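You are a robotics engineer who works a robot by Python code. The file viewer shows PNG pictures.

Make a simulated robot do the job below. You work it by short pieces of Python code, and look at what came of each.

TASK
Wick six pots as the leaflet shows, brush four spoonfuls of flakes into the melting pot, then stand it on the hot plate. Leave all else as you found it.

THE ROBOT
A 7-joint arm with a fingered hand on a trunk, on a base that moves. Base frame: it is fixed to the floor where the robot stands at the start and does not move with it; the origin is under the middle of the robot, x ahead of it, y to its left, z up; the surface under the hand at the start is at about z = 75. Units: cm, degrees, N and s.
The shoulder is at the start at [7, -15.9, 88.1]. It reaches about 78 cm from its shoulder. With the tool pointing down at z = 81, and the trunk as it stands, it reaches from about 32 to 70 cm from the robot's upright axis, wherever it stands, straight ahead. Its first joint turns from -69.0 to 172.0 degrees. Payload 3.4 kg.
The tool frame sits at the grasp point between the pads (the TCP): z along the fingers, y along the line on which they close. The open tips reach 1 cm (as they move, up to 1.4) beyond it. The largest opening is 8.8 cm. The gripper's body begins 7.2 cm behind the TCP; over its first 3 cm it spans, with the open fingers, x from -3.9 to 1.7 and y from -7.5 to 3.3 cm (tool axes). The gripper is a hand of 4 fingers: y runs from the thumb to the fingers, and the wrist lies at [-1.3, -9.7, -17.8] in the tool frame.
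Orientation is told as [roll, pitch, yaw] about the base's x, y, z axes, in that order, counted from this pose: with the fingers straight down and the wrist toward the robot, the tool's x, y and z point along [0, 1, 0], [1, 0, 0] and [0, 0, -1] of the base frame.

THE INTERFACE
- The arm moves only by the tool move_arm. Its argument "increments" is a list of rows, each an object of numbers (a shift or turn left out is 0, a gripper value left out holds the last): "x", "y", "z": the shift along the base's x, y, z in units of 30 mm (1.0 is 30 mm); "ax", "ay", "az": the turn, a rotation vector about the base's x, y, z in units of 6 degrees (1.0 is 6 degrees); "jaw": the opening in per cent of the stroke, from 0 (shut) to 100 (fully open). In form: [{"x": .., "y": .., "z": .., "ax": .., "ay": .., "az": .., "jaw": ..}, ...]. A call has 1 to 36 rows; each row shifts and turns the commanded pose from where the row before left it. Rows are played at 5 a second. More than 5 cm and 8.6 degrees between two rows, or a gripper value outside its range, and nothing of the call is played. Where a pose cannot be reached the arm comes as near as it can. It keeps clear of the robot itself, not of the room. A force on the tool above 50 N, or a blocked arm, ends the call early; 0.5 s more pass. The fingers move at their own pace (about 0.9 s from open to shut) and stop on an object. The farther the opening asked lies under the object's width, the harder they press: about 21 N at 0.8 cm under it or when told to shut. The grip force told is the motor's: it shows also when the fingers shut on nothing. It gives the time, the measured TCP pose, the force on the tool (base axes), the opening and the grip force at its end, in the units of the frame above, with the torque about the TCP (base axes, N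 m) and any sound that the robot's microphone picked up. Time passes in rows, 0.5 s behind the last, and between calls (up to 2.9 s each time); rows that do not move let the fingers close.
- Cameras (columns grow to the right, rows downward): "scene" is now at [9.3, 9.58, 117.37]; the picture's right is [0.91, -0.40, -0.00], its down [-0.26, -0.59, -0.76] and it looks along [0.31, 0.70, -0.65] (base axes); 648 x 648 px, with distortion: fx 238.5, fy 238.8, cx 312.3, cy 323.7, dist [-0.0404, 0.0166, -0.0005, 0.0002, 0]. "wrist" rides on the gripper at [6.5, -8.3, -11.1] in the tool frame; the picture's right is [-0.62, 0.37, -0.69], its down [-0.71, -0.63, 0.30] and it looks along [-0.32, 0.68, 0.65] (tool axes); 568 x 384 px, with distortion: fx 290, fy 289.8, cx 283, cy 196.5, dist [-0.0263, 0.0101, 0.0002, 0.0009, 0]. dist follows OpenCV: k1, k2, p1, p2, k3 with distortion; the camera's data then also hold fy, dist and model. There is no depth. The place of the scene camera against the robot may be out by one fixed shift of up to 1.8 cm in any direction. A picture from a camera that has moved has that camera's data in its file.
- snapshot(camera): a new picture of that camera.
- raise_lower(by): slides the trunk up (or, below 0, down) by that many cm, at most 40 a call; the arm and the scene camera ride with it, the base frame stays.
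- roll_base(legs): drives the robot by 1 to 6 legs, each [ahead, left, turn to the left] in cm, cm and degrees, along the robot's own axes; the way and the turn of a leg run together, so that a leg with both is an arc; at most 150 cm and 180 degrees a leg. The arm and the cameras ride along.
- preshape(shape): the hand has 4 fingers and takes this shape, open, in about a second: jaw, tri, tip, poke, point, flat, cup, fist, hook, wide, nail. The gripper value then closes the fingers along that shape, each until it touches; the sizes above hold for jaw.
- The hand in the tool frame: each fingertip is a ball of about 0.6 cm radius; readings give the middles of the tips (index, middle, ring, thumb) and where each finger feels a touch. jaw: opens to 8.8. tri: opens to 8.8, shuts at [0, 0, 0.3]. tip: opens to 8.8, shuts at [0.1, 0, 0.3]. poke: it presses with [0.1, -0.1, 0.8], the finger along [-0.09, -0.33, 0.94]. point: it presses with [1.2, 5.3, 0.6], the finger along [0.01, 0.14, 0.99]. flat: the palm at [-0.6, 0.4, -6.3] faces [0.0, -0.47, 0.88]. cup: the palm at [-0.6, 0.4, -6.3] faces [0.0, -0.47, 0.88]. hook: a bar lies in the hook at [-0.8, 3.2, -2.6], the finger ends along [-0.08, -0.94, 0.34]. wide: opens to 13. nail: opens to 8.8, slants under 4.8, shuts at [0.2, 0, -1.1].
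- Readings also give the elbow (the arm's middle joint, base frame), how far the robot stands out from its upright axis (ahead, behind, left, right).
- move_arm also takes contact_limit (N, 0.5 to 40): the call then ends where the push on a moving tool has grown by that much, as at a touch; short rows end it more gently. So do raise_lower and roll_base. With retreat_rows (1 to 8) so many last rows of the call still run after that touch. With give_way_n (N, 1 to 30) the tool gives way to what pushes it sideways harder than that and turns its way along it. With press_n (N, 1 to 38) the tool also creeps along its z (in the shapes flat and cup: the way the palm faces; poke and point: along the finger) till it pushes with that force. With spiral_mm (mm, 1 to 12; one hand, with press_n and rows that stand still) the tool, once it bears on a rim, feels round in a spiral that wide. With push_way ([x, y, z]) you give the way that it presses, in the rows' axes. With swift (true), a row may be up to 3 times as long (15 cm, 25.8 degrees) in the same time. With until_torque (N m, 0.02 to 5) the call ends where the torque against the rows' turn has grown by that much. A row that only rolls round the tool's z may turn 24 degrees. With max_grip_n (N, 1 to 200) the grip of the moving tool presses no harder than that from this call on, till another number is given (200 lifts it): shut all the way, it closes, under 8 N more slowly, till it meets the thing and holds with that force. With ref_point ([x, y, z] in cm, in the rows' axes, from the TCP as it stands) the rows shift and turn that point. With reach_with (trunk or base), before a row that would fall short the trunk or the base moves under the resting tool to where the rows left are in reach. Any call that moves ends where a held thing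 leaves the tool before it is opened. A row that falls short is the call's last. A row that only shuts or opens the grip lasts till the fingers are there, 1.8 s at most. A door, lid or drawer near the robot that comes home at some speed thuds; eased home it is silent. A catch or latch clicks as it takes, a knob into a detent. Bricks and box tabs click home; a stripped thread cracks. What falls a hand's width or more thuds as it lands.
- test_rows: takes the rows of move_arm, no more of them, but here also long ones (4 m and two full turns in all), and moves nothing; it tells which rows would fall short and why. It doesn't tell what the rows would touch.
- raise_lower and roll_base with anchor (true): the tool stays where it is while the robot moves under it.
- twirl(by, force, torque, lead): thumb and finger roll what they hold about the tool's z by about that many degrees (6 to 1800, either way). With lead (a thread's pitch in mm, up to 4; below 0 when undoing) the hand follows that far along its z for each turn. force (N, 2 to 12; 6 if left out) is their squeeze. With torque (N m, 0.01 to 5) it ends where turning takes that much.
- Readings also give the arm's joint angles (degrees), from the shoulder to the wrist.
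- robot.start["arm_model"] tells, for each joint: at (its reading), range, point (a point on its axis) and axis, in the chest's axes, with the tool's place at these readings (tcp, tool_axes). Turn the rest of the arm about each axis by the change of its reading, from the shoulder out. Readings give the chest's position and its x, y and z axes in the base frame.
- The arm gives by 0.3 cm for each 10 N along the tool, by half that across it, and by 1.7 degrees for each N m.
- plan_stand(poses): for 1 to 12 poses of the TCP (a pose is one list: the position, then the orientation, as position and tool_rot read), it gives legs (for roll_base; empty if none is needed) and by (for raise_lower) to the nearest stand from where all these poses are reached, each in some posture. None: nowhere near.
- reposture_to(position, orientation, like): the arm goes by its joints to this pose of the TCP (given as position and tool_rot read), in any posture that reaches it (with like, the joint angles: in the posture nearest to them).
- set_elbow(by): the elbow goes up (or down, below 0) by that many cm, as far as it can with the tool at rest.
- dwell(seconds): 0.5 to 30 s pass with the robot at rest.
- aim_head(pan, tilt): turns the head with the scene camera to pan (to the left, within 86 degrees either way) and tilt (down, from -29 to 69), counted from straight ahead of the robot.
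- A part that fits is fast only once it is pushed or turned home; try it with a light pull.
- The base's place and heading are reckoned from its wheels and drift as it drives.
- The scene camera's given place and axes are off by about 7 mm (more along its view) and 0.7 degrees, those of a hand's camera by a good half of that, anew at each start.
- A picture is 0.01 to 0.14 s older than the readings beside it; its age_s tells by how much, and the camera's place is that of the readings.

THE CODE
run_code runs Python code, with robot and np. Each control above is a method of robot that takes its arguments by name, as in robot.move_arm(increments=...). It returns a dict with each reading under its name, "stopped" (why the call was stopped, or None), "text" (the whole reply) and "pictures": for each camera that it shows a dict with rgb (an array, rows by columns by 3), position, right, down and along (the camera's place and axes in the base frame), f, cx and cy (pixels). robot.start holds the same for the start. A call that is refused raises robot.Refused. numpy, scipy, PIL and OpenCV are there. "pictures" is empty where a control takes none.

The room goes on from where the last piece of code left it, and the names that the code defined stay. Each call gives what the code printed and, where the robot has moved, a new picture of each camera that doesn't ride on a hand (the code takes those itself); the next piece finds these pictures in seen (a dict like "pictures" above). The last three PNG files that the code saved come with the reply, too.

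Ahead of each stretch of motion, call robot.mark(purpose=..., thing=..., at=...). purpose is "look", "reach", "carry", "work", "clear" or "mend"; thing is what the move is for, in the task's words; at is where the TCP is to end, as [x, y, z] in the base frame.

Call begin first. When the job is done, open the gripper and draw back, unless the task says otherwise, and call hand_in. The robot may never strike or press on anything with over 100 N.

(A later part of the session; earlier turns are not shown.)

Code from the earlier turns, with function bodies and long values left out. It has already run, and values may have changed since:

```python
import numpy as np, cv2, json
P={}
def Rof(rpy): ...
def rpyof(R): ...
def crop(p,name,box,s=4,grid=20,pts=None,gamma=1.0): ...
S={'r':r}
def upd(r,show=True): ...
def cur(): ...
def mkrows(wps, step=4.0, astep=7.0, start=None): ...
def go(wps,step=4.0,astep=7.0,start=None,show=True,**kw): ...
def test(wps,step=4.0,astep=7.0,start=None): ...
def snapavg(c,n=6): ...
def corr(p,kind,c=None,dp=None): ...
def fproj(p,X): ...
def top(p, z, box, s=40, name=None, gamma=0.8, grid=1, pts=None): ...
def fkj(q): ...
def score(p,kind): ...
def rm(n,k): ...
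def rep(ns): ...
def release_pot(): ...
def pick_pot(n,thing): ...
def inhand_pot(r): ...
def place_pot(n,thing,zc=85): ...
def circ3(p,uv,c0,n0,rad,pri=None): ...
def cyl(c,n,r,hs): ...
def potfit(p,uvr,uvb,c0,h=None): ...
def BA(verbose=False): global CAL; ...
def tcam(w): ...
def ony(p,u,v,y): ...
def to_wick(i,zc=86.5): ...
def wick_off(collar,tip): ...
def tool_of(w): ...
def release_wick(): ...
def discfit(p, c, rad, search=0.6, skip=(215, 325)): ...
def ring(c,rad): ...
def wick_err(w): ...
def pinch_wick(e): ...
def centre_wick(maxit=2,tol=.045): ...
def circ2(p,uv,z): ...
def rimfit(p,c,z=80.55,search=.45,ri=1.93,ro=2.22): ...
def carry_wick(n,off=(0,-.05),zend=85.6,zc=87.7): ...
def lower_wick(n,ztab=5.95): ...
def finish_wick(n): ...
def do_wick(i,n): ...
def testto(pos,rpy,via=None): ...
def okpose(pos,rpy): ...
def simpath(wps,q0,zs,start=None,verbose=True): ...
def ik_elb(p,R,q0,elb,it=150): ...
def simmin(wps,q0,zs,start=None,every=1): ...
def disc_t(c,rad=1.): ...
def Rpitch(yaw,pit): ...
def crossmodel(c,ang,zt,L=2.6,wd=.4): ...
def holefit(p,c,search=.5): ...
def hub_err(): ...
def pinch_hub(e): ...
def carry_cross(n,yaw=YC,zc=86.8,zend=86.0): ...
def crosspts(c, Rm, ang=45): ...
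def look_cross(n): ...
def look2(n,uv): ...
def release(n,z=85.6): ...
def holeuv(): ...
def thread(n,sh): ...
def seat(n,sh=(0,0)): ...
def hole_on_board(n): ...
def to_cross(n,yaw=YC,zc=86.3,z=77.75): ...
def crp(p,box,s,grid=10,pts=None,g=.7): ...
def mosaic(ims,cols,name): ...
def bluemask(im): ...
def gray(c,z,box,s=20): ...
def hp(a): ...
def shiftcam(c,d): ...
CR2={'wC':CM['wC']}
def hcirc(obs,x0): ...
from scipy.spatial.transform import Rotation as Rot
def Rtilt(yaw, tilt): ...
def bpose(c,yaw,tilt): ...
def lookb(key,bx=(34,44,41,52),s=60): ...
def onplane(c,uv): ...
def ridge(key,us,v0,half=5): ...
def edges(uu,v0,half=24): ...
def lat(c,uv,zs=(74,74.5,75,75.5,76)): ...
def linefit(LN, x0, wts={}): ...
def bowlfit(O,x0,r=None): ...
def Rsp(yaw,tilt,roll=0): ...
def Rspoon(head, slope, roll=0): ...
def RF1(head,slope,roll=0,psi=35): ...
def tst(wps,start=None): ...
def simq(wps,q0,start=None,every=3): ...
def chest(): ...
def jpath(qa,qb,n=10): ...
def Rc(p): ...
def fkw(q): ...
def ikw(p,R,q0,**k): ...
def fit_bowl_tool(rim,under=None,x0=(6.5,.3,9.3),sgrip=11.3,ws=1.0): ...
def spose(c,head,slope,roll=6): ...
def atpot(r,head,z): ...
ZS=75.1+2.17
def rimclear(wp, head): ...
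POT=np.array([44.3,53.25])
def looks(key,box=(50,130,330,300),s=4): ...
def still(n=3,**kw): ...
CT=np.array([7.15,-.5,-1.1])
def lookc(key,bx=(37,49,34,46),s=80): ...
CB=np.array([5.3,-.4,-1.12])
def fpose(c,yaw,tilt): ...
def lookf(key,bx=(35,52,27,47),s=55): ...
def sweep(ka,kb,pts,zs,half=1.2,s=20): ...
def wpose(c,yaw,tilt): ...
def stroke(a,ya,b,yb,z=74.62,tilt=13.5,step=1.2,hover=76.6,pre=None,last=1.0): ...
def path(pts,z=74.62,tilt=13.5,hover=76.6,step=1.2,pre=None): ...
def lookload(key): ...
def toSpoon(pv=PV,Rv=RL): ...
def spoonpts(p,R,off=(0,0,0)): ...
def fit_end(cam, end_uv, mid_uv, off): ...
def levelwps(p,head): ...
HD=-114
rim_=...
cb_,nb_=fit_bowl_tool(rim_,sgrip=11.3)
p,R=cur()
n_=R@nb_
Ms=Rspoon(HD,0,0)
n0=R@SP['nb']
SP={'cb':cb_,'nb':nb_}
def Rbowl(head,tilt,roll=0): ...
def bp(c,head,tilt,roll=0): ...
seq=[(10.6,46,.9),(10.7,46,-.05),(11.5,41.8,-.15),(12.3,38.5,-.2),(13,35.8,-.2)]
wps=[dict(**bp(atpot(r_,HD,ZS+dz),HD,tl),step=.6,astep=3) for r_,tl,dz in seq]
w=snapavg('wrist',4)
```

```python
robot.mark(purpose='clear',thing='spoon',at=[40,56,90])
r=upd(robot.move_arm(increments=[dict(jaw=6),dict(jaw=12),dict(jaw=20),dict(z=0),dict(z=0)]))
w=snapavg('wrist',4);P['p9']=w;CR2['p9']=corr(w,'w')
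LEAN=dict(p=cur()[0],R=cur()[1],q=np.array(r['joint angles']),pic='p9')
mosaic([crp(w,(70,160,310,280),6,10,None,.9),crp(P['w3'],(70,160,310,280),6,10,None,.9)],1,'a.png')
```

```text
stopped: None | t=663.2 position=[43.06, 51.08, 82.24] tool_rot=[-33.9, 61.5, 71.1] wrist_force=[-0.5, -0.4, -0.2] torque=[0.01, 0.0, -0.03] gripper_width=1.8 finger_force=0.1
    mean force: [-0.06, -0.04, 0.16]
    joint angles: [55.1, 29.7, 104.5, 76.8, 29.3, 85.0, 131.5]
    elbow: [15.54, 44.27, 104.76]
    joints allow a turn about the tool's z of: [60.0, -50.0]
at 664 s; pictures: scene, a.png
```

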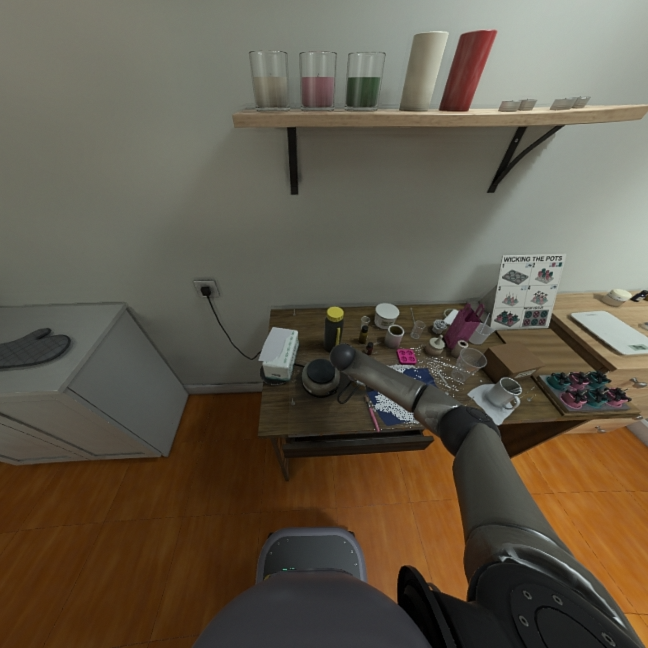

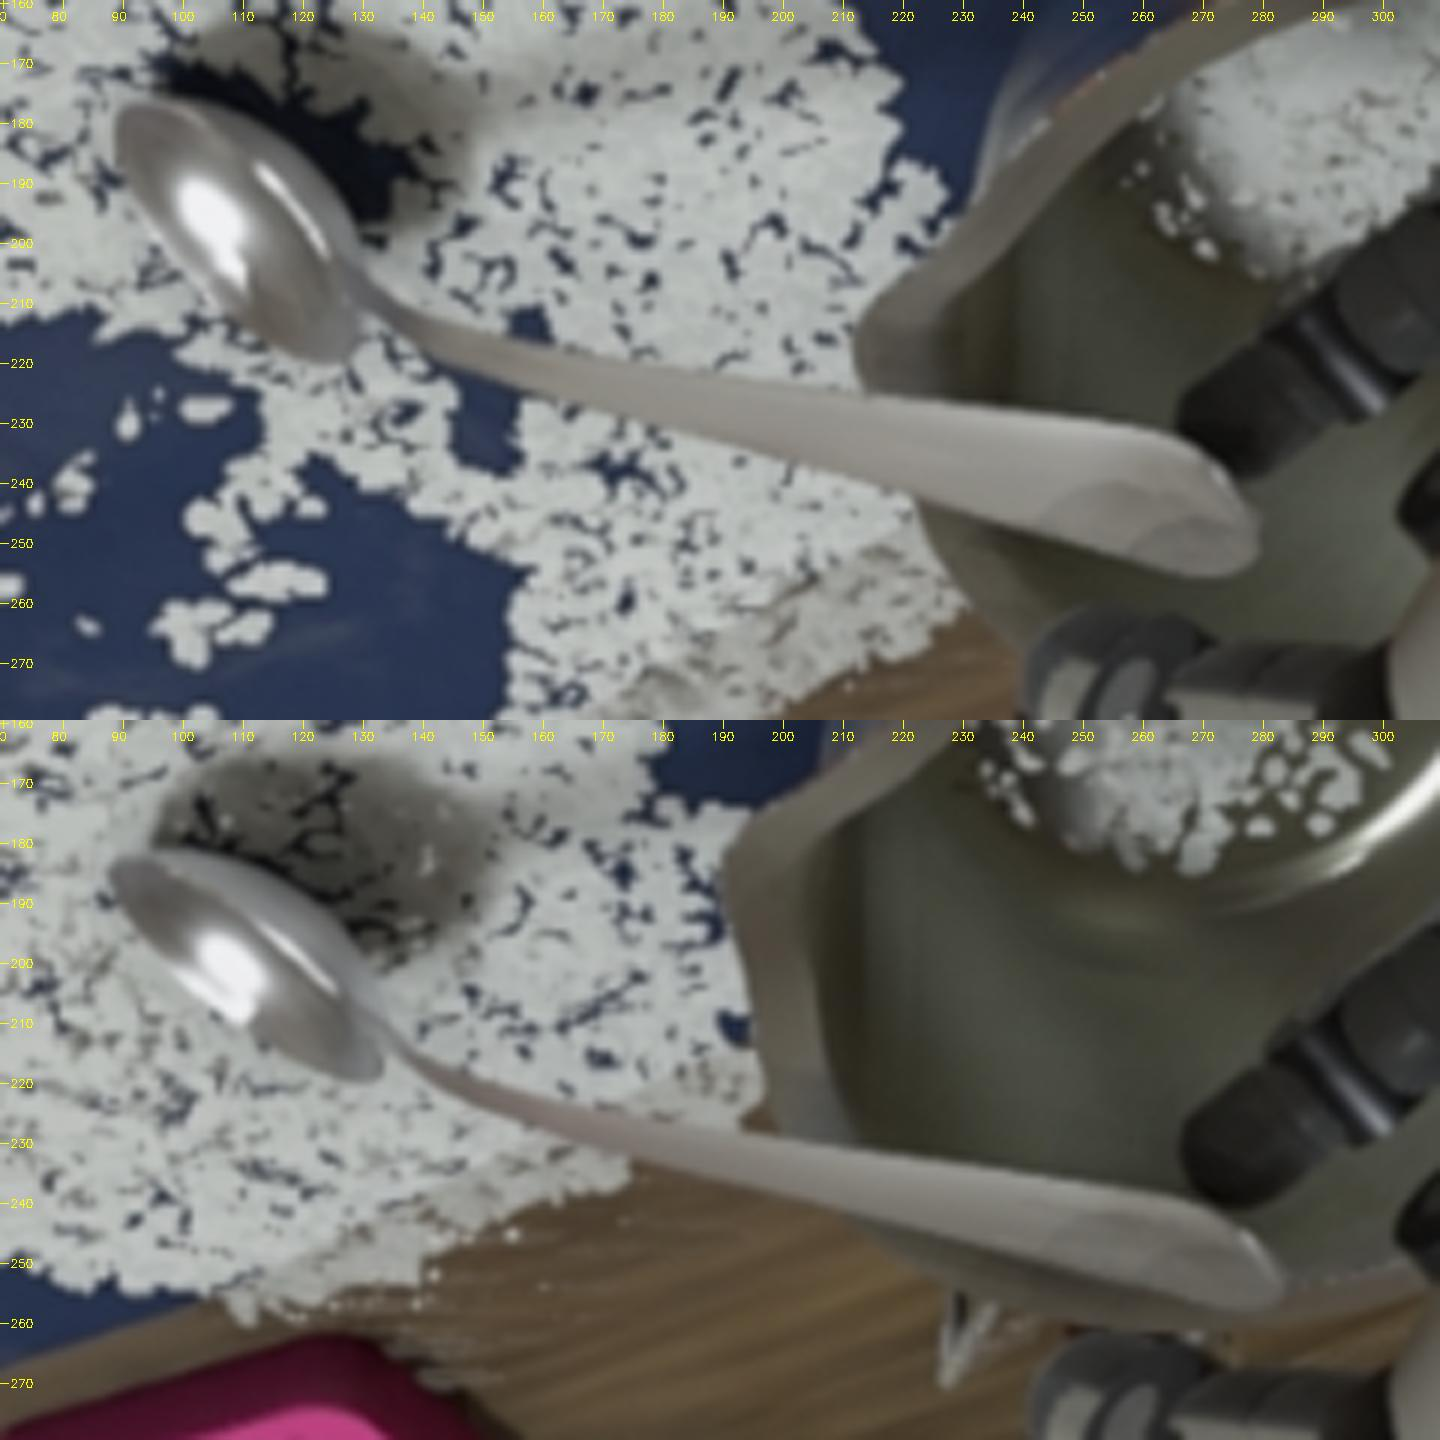

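```python
p,R=cur();q=np.array(S['r']['joint angles'])
def toBrush(p,R,pb,yb):
    Rb=Rof([0,0,yb]);rv=Rot.from_matrix(Rb@R.T).as_rotvec()
    if rv[2]<0: rv=rv*(1-2*np.pi/np.linalg.norm(rv))
    Rm=lambda f: Rot.from_rotvec(rv*f).as_matrix()@R
    p1=p-1.5*R[:,2];p2=p-3.3*R[:,2]+[0,0,.5]
    return [dict(p=p1,R=R,step=.8),dict(p=p2,R=R,step=1.9),dict(p=p2+[-1.5,0,4.5],R=Rm(.08),step=2.5),dict(p=[35,52,88],R=Rm(.55),astep=8.4),dict(p=[pb[0]+.3,pb[1],84],R=Rm(.9),astep=8.4),dict(p=[pb[0],pb[1],80],R=Rb,astep=8.4)],np.degrees(np.linalg.norm(rv))
wps,a_=toBrush(p,R,(31,51.8),-82);print(a_,len(mkrows(wps)))
more=[dict(p=[31,51.8,74.6],R=Rof([0,0,-82])),dict(**wpose([34.5,33,78],-110,9)),dict(**wpose([34.5,33,74.6],-110,13.5)),dict(**wpose([38.5,40,74.6],-112,13.5))]
simq(wps+more,q,every=4)
print(robot.test_rows(increments=mkrows(wps,4,8.4)+mkrows(more,60,60,start=(np.array(wps[-1]['p']),wps[-1]['R'])))['text'])
```

```text
185.30048294056334 29
[43. 52. 83.] [ 55  29 104  77  29  86 132] e0.0 elb [ 16.  45. 105.] wr [37. 64. 98.]
[42. 54. 86.] [ 57  30 104  84  32  92 130] e0.0 elb [ 16.  45. 106.] wr [ 36.  66. 101.]
[40. 54. 88.] [ 61  36 102  96  40  97 108] e0.0 elb [ 16.  42. 108.] wr [ 34.  65. 105.]
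[38. 53. 88.] [ 64  42  97 102  48  97  81] e0.0 elb [ 15.  40. 109.] wr [ 32.  63. 105.]
[36. 52. 88.] [ 68  46  92 107  53  99  52] e0.0 elb [ 14.  38. 111.] wr [ 30.  62. 105.]
[34. 52. 86.] [ 71  48  86 108  55 100  23] e0.0 elb [ 14.  37. 112.] wr [ 29.  61. 104.]
[32. 52. 84.] [ 74  47  79 108  54 100  -6] e0.0 elb [ 15.  38. 112.] wr [ 29.  61. 102.]
[31. 52. 80.] [ 73  42  71 102  51  96 -29] e0.0 elb [ 16.  39. 112.] wr [29. 62. 98.]
[30. 46. 76.] [ 69  45  71  92  53  90 -30] e0.0 elb [ 14.  38. 110.] wr [30. 56. 94.]
[28. 35. 78.] [ 70  55  74  81  65  91 -39] e0.0 elb [ 11.  35. 112.] wr [34. 44. 96.]
[32. 42. 75.] [ 67  36  76  61  71  93 -41] e0.0 elb [ 16.  42. 109.] wr [39. 51. 93.]
every row is in reach
fingertips at the last pose, as now bent (base frame): [[32.0, 40.5, 74.6], [32.9, 42.1, 79.0], [31.9, 42.8, 80.0], [33.1, 43.3, 74.8]]
at 667 s; pictures: scene
```

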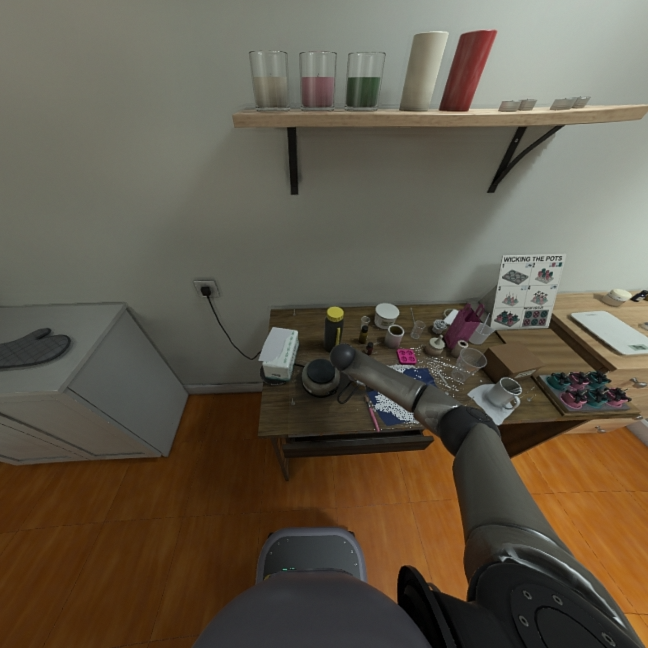

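```python
robot.mark(purpose='reach',thing='brush',at=[31,51.8,74.55])
go(wps,astep=8.4)
upd(robot.preshape(shape='nail'),False)
go([dict(p=[31,51.8,77.6],R=Rof([0,0,-82]),jaw=22,n=3)])
w=snapavg('wrist',3);P['k3']=w;CR2['k3']=corr(w,'w');print(tool_of(w)[0])
crop(w,'a.png',(0,0,568,384),2.4,50,None,.7)
top(CR2['k3'],75.5,(25,42,44,58),60,'b.png',.8,grid=1)
```

```text
stopped: None | t=673.3 position=[30.9, 51.77, 80.01] tool_rot=[-0.1, 0.1, -82.1] wrist_force=[0.7, 0.3, 0.4] torque=[0.02, -0.02, 0.01] gripper_width=1.84 finger_force=0.1
    joint angles: [72.4, 42.6, 72.0, 101.8, 50.3, 96.2, -29.5]
    elbow: [15.14, 38.88, 111.25]
    joints allow a turn about the tool's z of: [230.0, -290.0]
stopped: None | t=675.6 position=[31.25, 51.61, 77.76] tool_rot=[-0.2, -0.2, -81.6] wrist_force=[0.8, -0.5, 0.1] torque=[0.01, -0.01, 0.02] gripper_width=3.01 finger_force=0.0
    joint angles: [70.4, 40.2, 70.5, 97.6, 48.8, 93.5, -29.3]
    elbow: [15.48, 39.54, 110.38]
    joints allow a turn about the tool's z of: [240.0, -290.0]
[31.26 51.62 77.71]
at 676 s; pictures: scene, a.png, b.png
```

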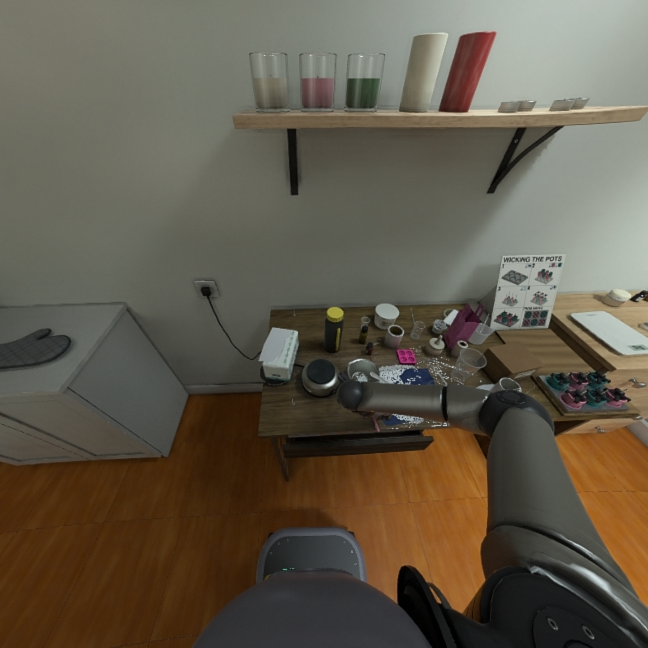

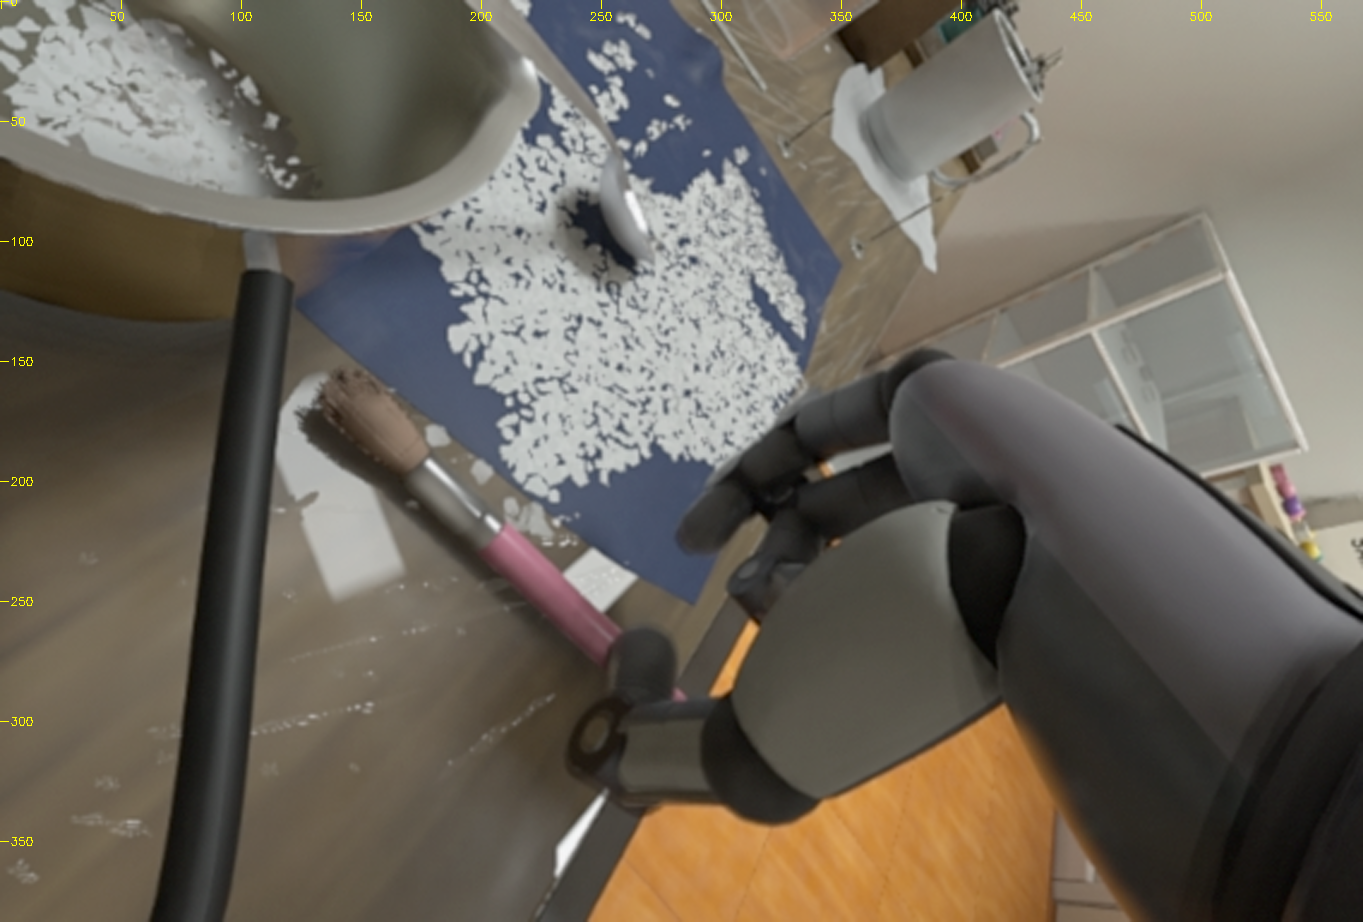

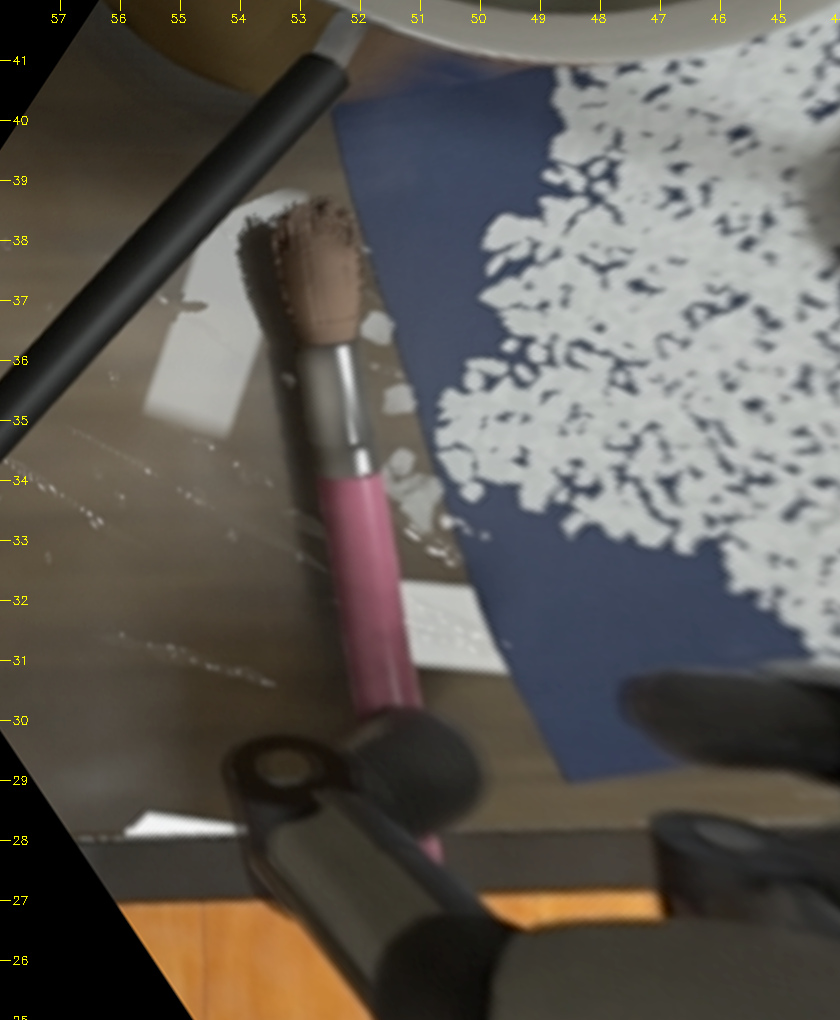

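```python
Rb=Rof([0,0,-82])
go([dict(p=[30.9,51.5,75.3],R=Rb,jaw=22,step=1.3),dict(p=[30.9,51.5,74.75],R=Rb,jaw=22,step=.3)])
r=upd(robot.move_arm(increments=[dict(z=0)]*3,press_n=2))
r=upd(robot.move_arm(increments=[dict(jaw=0),dict(z=0),dict(z=0)],press_n=2,max_grip_n=6));print(r['fingertips'])
w=snapavg('wrist',3);P['k4']=w;CR2['k4']=corr(w,'w');print(tool_of(w)[0])
crop(w,'a.png',(120,100,360,340),5,20,fproj(tcam(w),np.array([CT,CT+[.6,0,0],CB,[3.1,-.32,-1.12]])),.6)
```

```text
stopped: None | t=678.3 position=[30.85, 51.69, 74.65] tool_rot=[-0.1, -0.2, -82.1] wrist_force=[-0.1, 0.3, -0.1] torque=[0.03, -0.01, 0.01] gripper_width=1.97 finger_force=0.2
    joint angles: [67.5, 38.0, 69.0, 93.1, 47.5, 90.1, -27.9]
    elbow: [15.32, 40.35, 109.18]
    joints allow a turn about the tool's z of: [240.0, -280.0]
stopped: None | t=679.2 position=[30.82, 51.62, 74.56] tool_rot=[-0.1, -0.2, -82.1] wrist_force=[0.9, -0.5, 2.3] torque=[-0.05, 0.01, 0.0] gripper_width=2.01 finger_force=0.0
    mean force: [0.21, -0.11, 0.43]
    touch: [[0.5, 1.28, -0.51], -, -, -]
    joint angles: [67.3, 37.9, 68.9, 93.0, 47.4, 89.9, -27.8]
    elbow: [15.43, 40.64, 108.93]
    joints allow a turn about the tool's z of: [240.0, -280.0]
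stopped: None | t=680.7 position=[30.73, 51.67, 74.44] tool_rot=[-0.1, -0.2, -82.1] wrist_force=[-0.2, -0.8, 1.4] torque=[-0.01, -0.01, 0.0] gripper_width=0.66 finger_force=6.1
    mean force: [0.16, -0.58, 2.27]
    touch: [[0.41, 0.52, -1.01], -, -, [0.24, -0.7, -1.13]]
    joint angles: [67.3, 37.8, 68.9, 92.8, 47.4, 89.8, -27.9]
    elbow: [15.57, 40.68, 108.56]
    joints allow a turn about the tool's z of: [240.0, -280.0]
[[0.36, 0.66, -1.03], [-0.69, -0.36, -4.26], [-2.05, -0.57, -4.99], [0.17, -0.93, -1.18]]
[30.85 51.66 74.49]
at 681 s; pictures: scene, a.png
```

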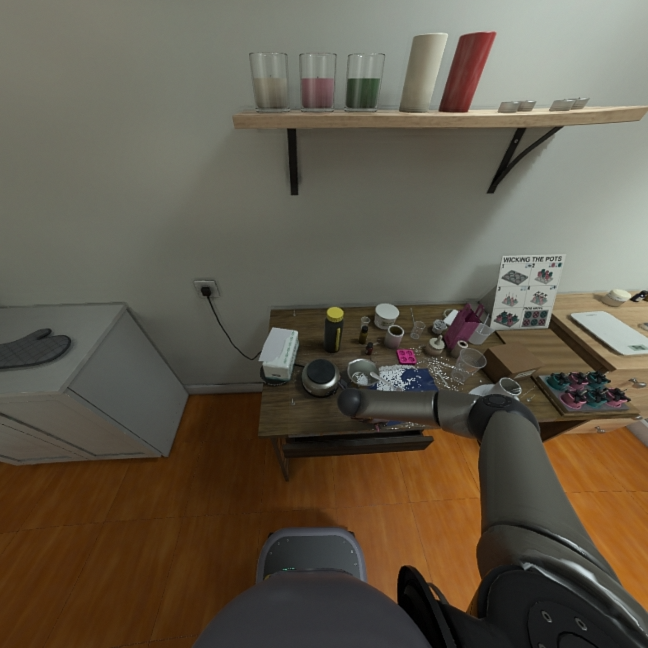

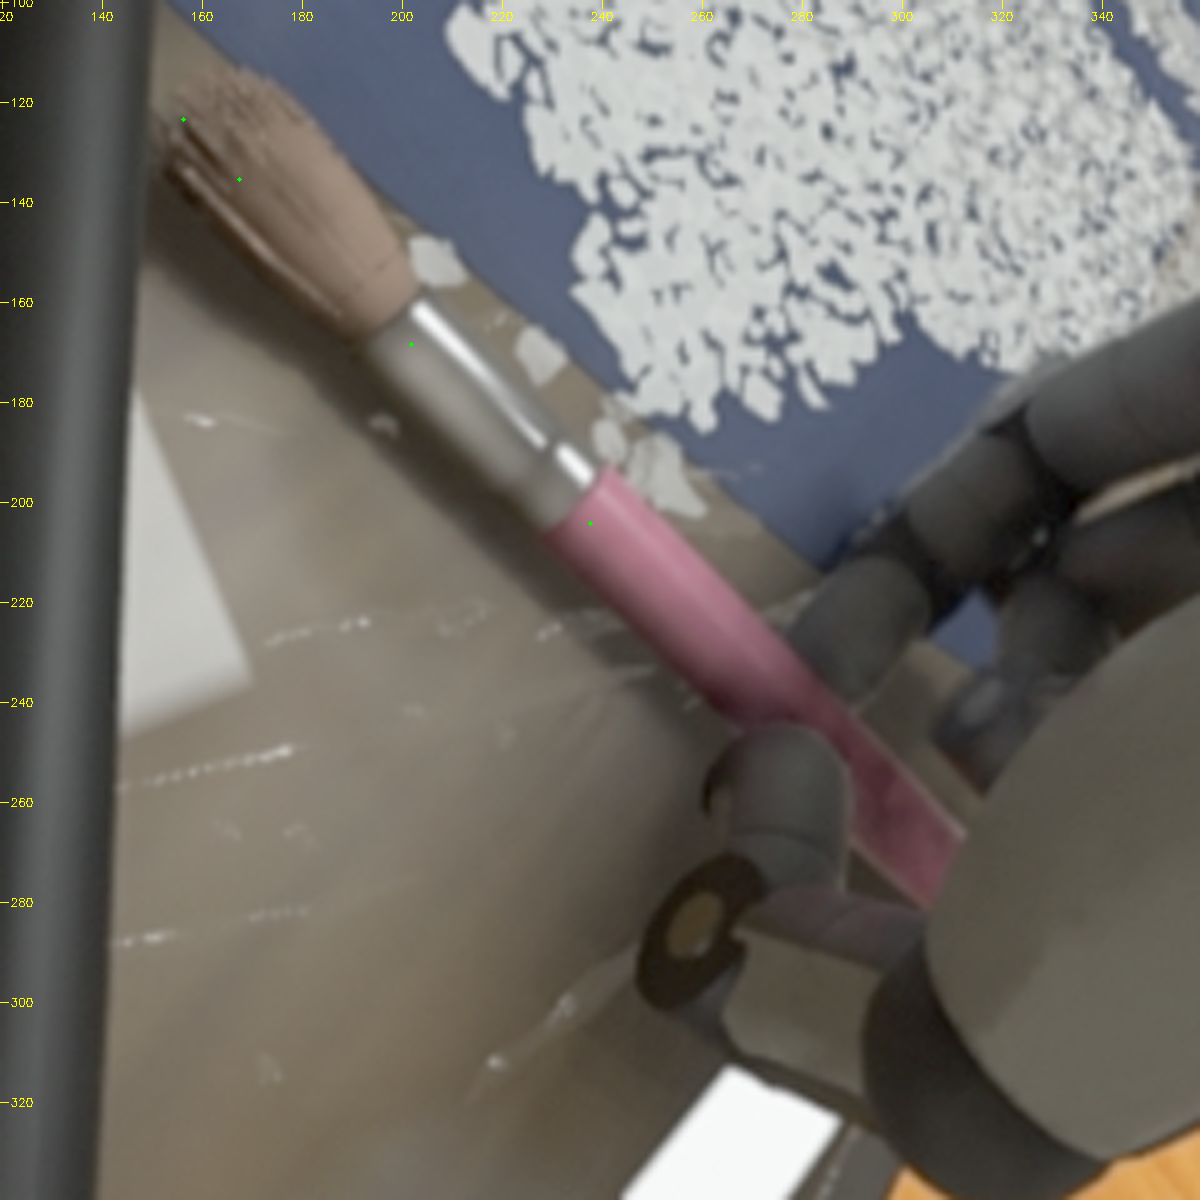

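```python
p,R=cur()
CT=np.array([7.35,-.35,-1.05]);CB=np.array([5.5,-.3,-1.08]);CW=np.array([6.35,-.33,-1.07])
robot.mark(purpose='carry',thing='brush',at=[30.5,33.5,76])
wps=[dict(p=p+[0,0,1.2],R=R,step=.6),dict(p=p+[-1.6,-2,4.2],R=Rof([0,0,-86]),step=2),dict(**wpose([36.8,38.0,79.5],-108,8),step=3.2)]
go(wps)
def lookg(key,bx=(28,46,28,48),s=55):
    w=snapavg('wrist',3);P[key]=w;CR2[key]=corr(w,'w');pt,Rt=tool_of(w);print('CW',pt+Rt@CW,S['r'].get('touch'))
    crop(w,'a.png',(0,0,420,384),3.2,20,fproj(tcam(w),np.array([CT,CT+[.6,0,0],CB,[3.3,-.25,-1.1]])),.8)
    top(CR2[key],75.2,bx,s,'b.png',.8,grid=1)
lookg('g1')
```

```text
stopped: None | t=683.9 position=[30.54, 39.57, 79.25] tool_rot=[-8.0, 0.0, -108.2] wrist_force=[-0.8, 0.1, 0.3] torque=[0.02, -0.01, -0.03] gripper_width=0.5 finger_force=5.8
    touch: [[0.29, 0.46, -0.79], -, -, [0.14, -0.46, -0.95]]
    joint angles: [72.2, 50.1, 74.5, 83.1, 65.7, 94.8, -35.0]
    elbow: [12.65, 36.13, 112.35]
    joints allow a turn about the tool's z of: [220.0, -110.0]
CW [36.86 37.86 79.43] [[0.29, 0.46, -0.79], None, None, [0.14, -0.46, -0.95]]
at 684 s; pictures: scene, a.png, b.png
```

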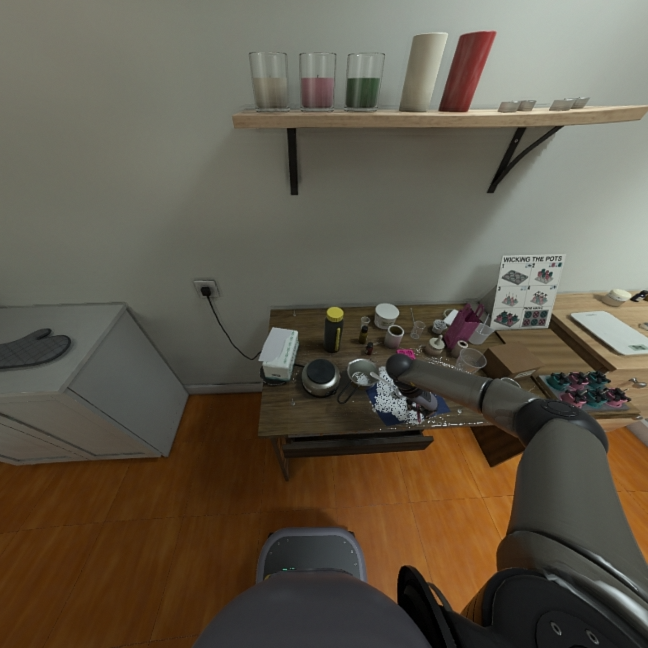

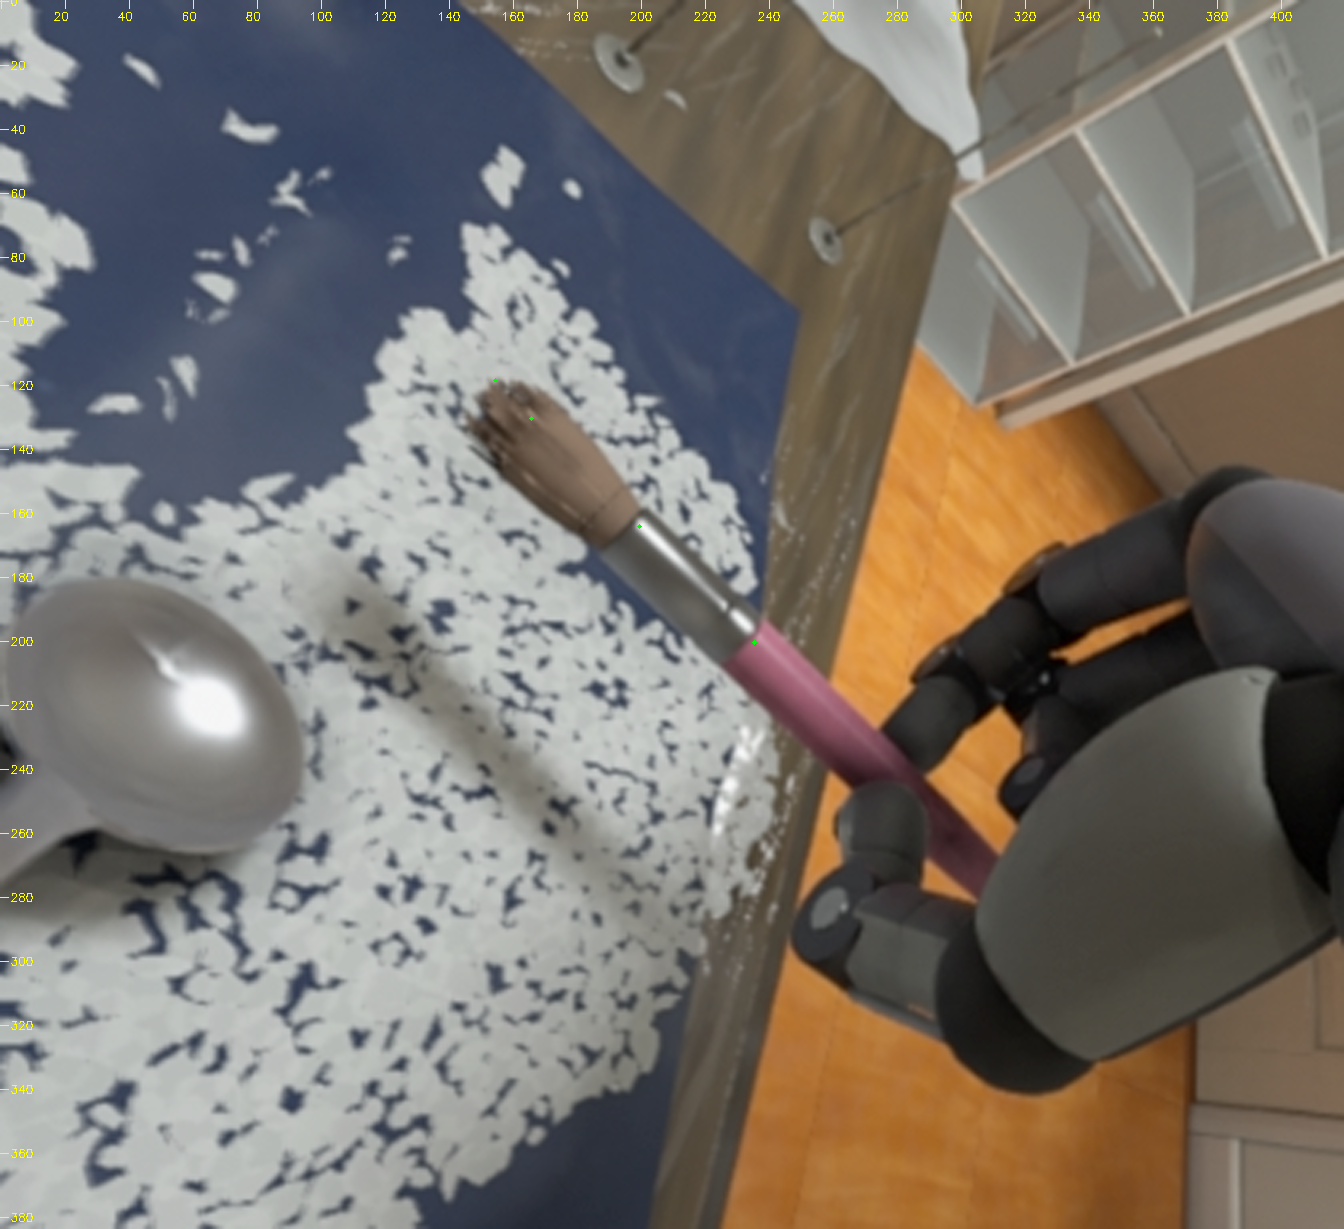

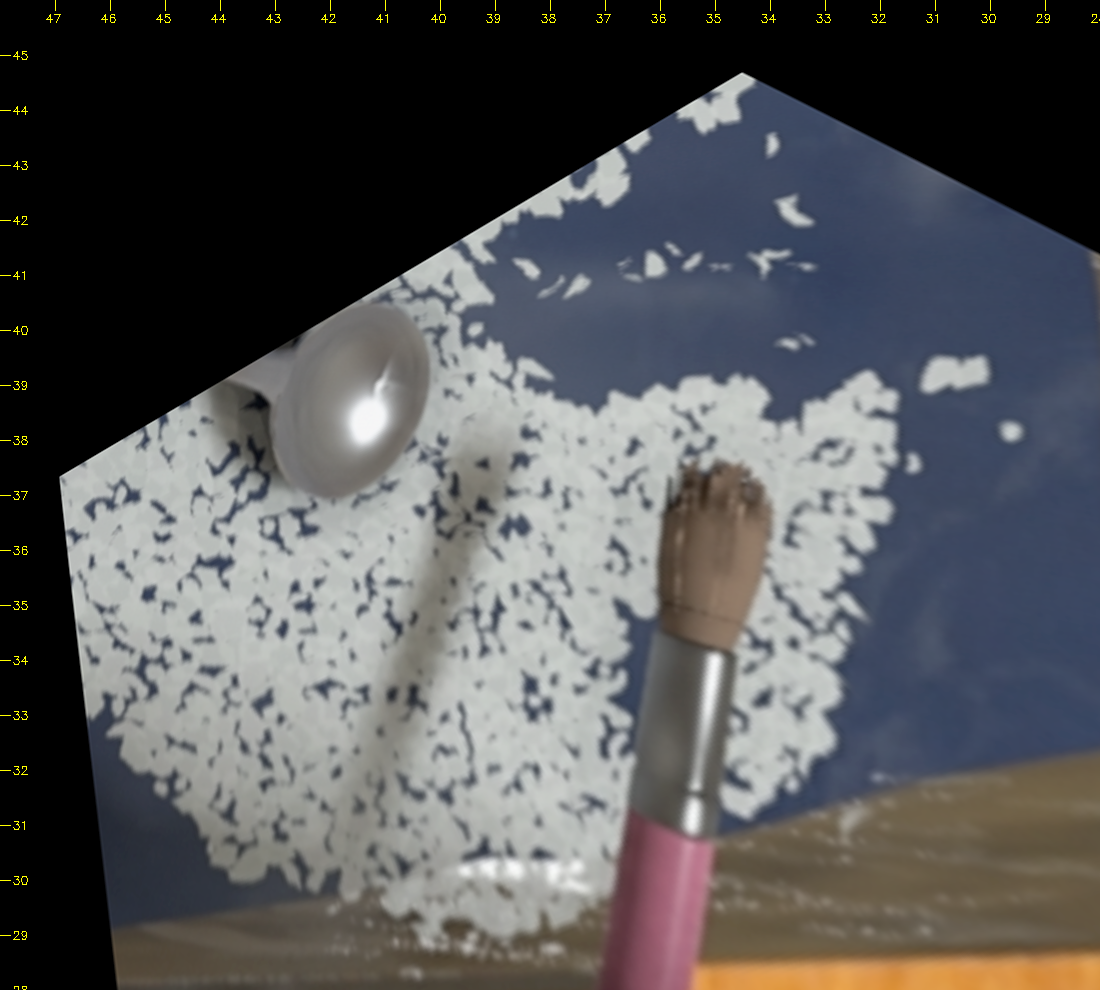

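```python
TL=16;ZW=74.55
wps=[dict(**wpose([28.35,38.4,76.6],-170,TL-2),step=3,astep=8)]
more=[dict(**wpose([28.35,38.4,74.8],-170,TL)),dict(**wpose([35,38.6,ZW],-160,TL))]
print(robot.test_rows(increments=mkrows(wps+more,4,8))['text']);print(wps[0]['p'])
robot.mark(purpose='work',thing='flakes',at=[float(v) for v in more[-1]['p']])
go(wps)
lookg('g2',(25,40,33,48),65)
```

```text
every row is in reach
fingertips at the last pose, as now bent (base frame): [[32.2, 43.8, 76.2], [33.0, 44.1, 80.2], [32.8, 45.3, 81.2], [33.7, 44.5, 76.3]]
[np.float64(26.91015145682769), np.float64(44.665392606458774), np.float64(77.09798760994256)]
stopped: None | t=689.9 position=[27.11, 44.79, 77.18] tool_rot=[-14.0, 0.3, -169.9] wrist_force=[-0.4, 0.0, -0.2] torque=[0.02, -0.03, -0.04] gripper_width=0.49 finger_force=6.4
    touch: [[0.26, 0.33, -0.92], -, -, [0.17, -0.53, -1.04]]
    joint angles: [61.6, 48.0, 88.2, 67.7, 98.2, 96.6, 3.0]
    elbow: [11.93, 36.69, 109.31]
    joints allow a turn about the tool's z of: [160.0, -340.0]
CW [28.36 38.47 76.54] [[0.26, 0.33, -0.92], None, None, [0.17, -0.53, -1.04]]
at 690 s; pictures: scene, a.png, b.png
```

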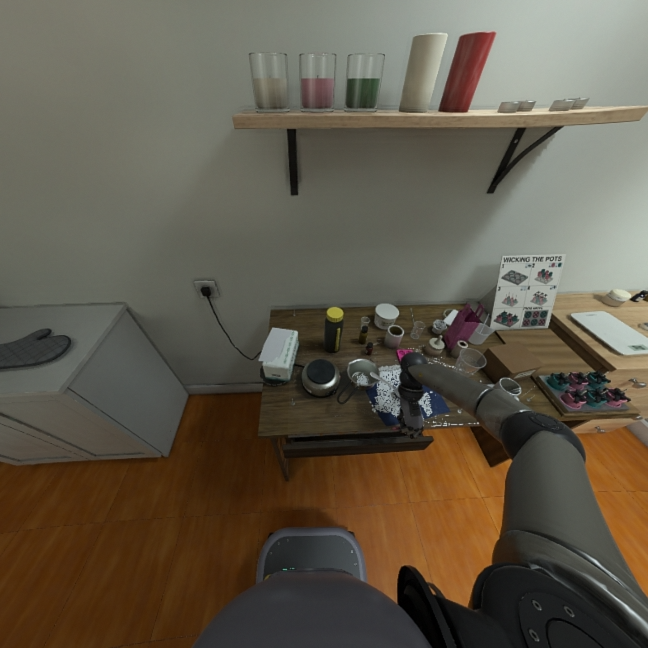

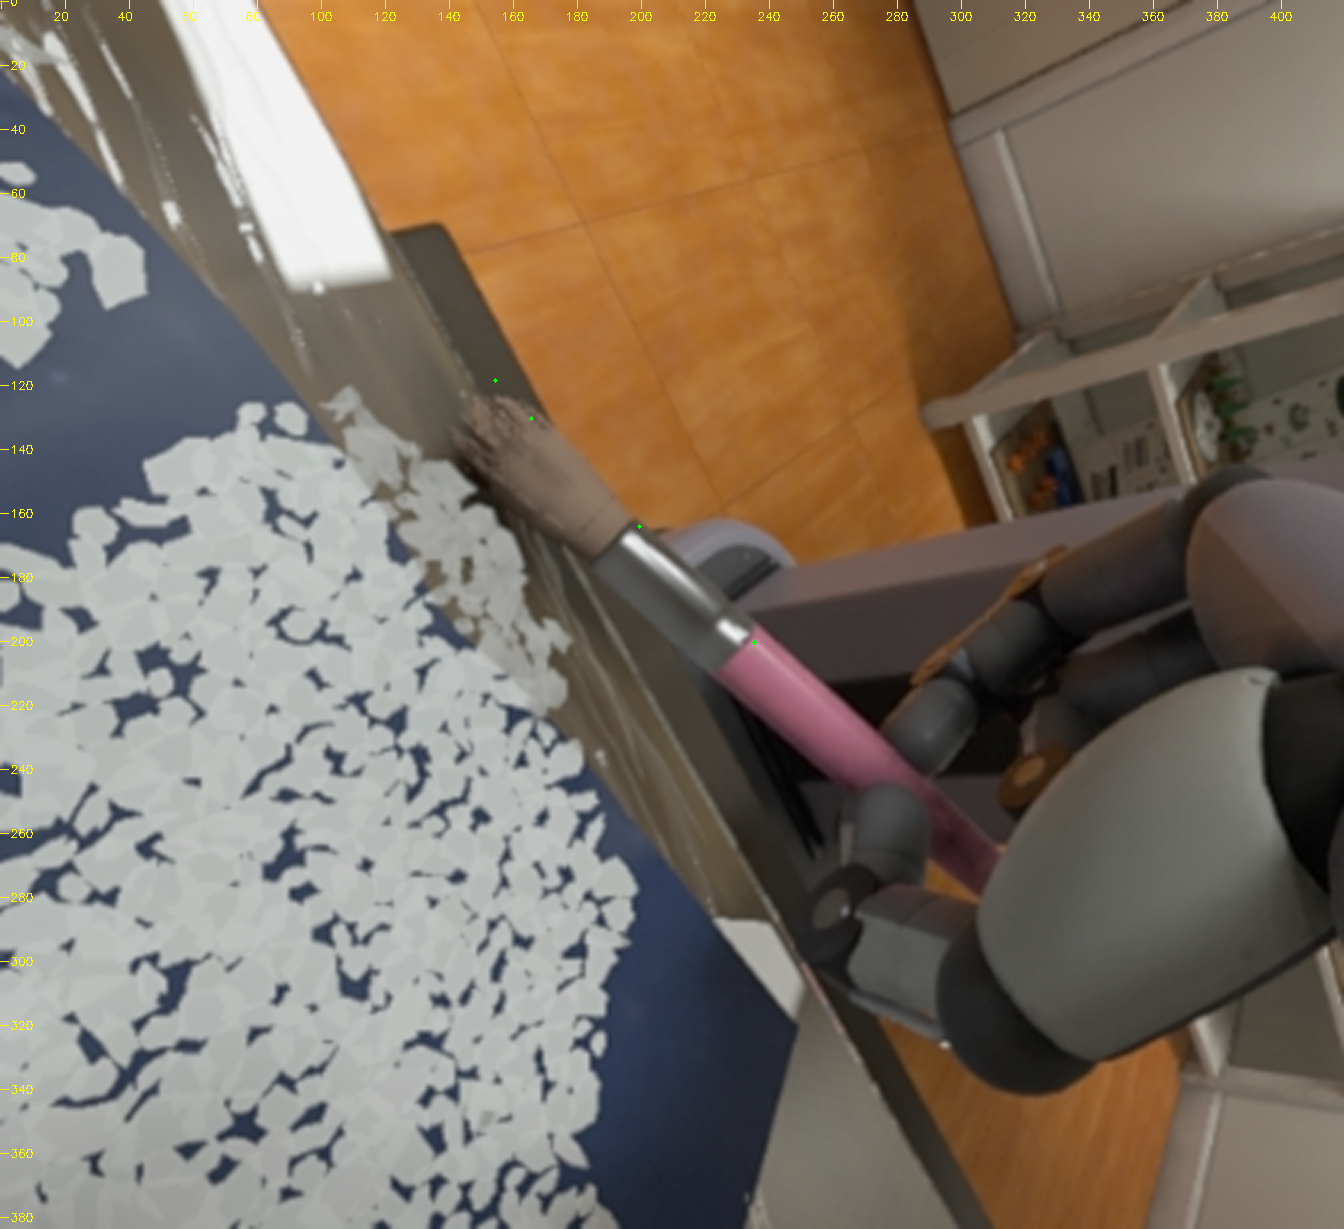

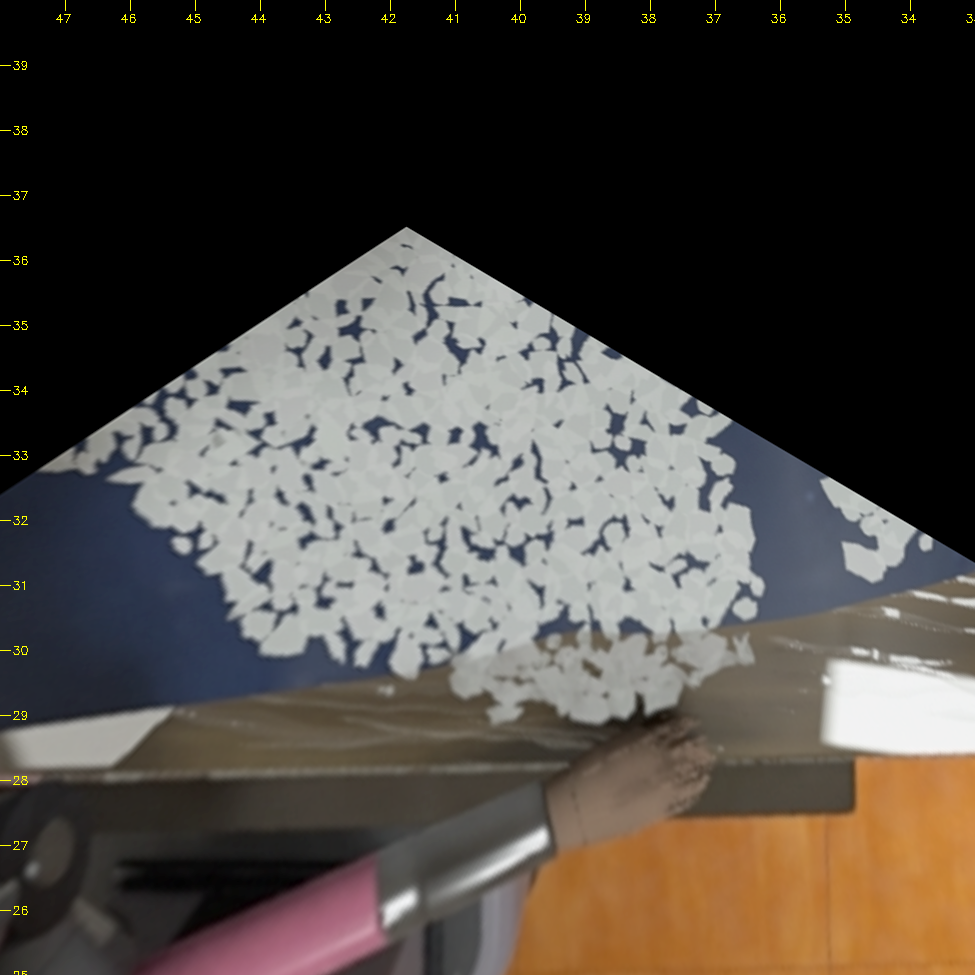

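```python
print(S['r']['fingertips'])
w=snapavg('wrist',6);P['g2b']=w
mosaic([crp(P[k],(135,105,325,295),5,10,None,.6) for k in('f5','k4','g1','g2b')],2,'a.png')
```

```text
[[0.28, 0.77, -1.11], [-0.68, -0.18, -4.97], [-2.12, -0.43, -5.51], [0.17, -0.93, -1.18]]
at 694 s; pictures: a.png
```

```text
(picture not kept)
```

```python
wps=[dict(**wpose([28.45,38.4,75.6],-172,TL),step=.6),dict(**wpose([28.7,38.4,74.75],-174,TL),step=.5),dict(**wpose([30.8,38.5,ZW],-174,TL),step=.6),dict(**wpose([33.5,38.6,ZW],-168,TL),step=1.0)]
go(wps)
lookg('g3',(25,40,33,48),65)
```

```text
stopped: None | t=699.9 position=[31.83, 44.84, 75.26] tool_rot=[-16.2, 0.0, -168.0] wrist_force=[-0.7, -0.2, -1.0] torque=[-0.01, 0.0, -0.03] gripper_width=0.43 finger_force=5.9
    touch: [[0.3, 0.3, -0.88], -, -, [0.24, -0.66, -0.9]]
    joint angles: [62.3, 31.5, 86.9, 37.4, 98.3, 99.3, -13.3]
    elbow: [16.22, 43.47, 107.58]
    joints allow a turn about the tool's z of: [10.0, -280.0]
CW [33.45 38.35 74.42] [[0.3, 0.3, -0.88], None, None, [0.24, -0.66, -0.9]]
at 700 s; pictures: scene, a.png, b.png
```

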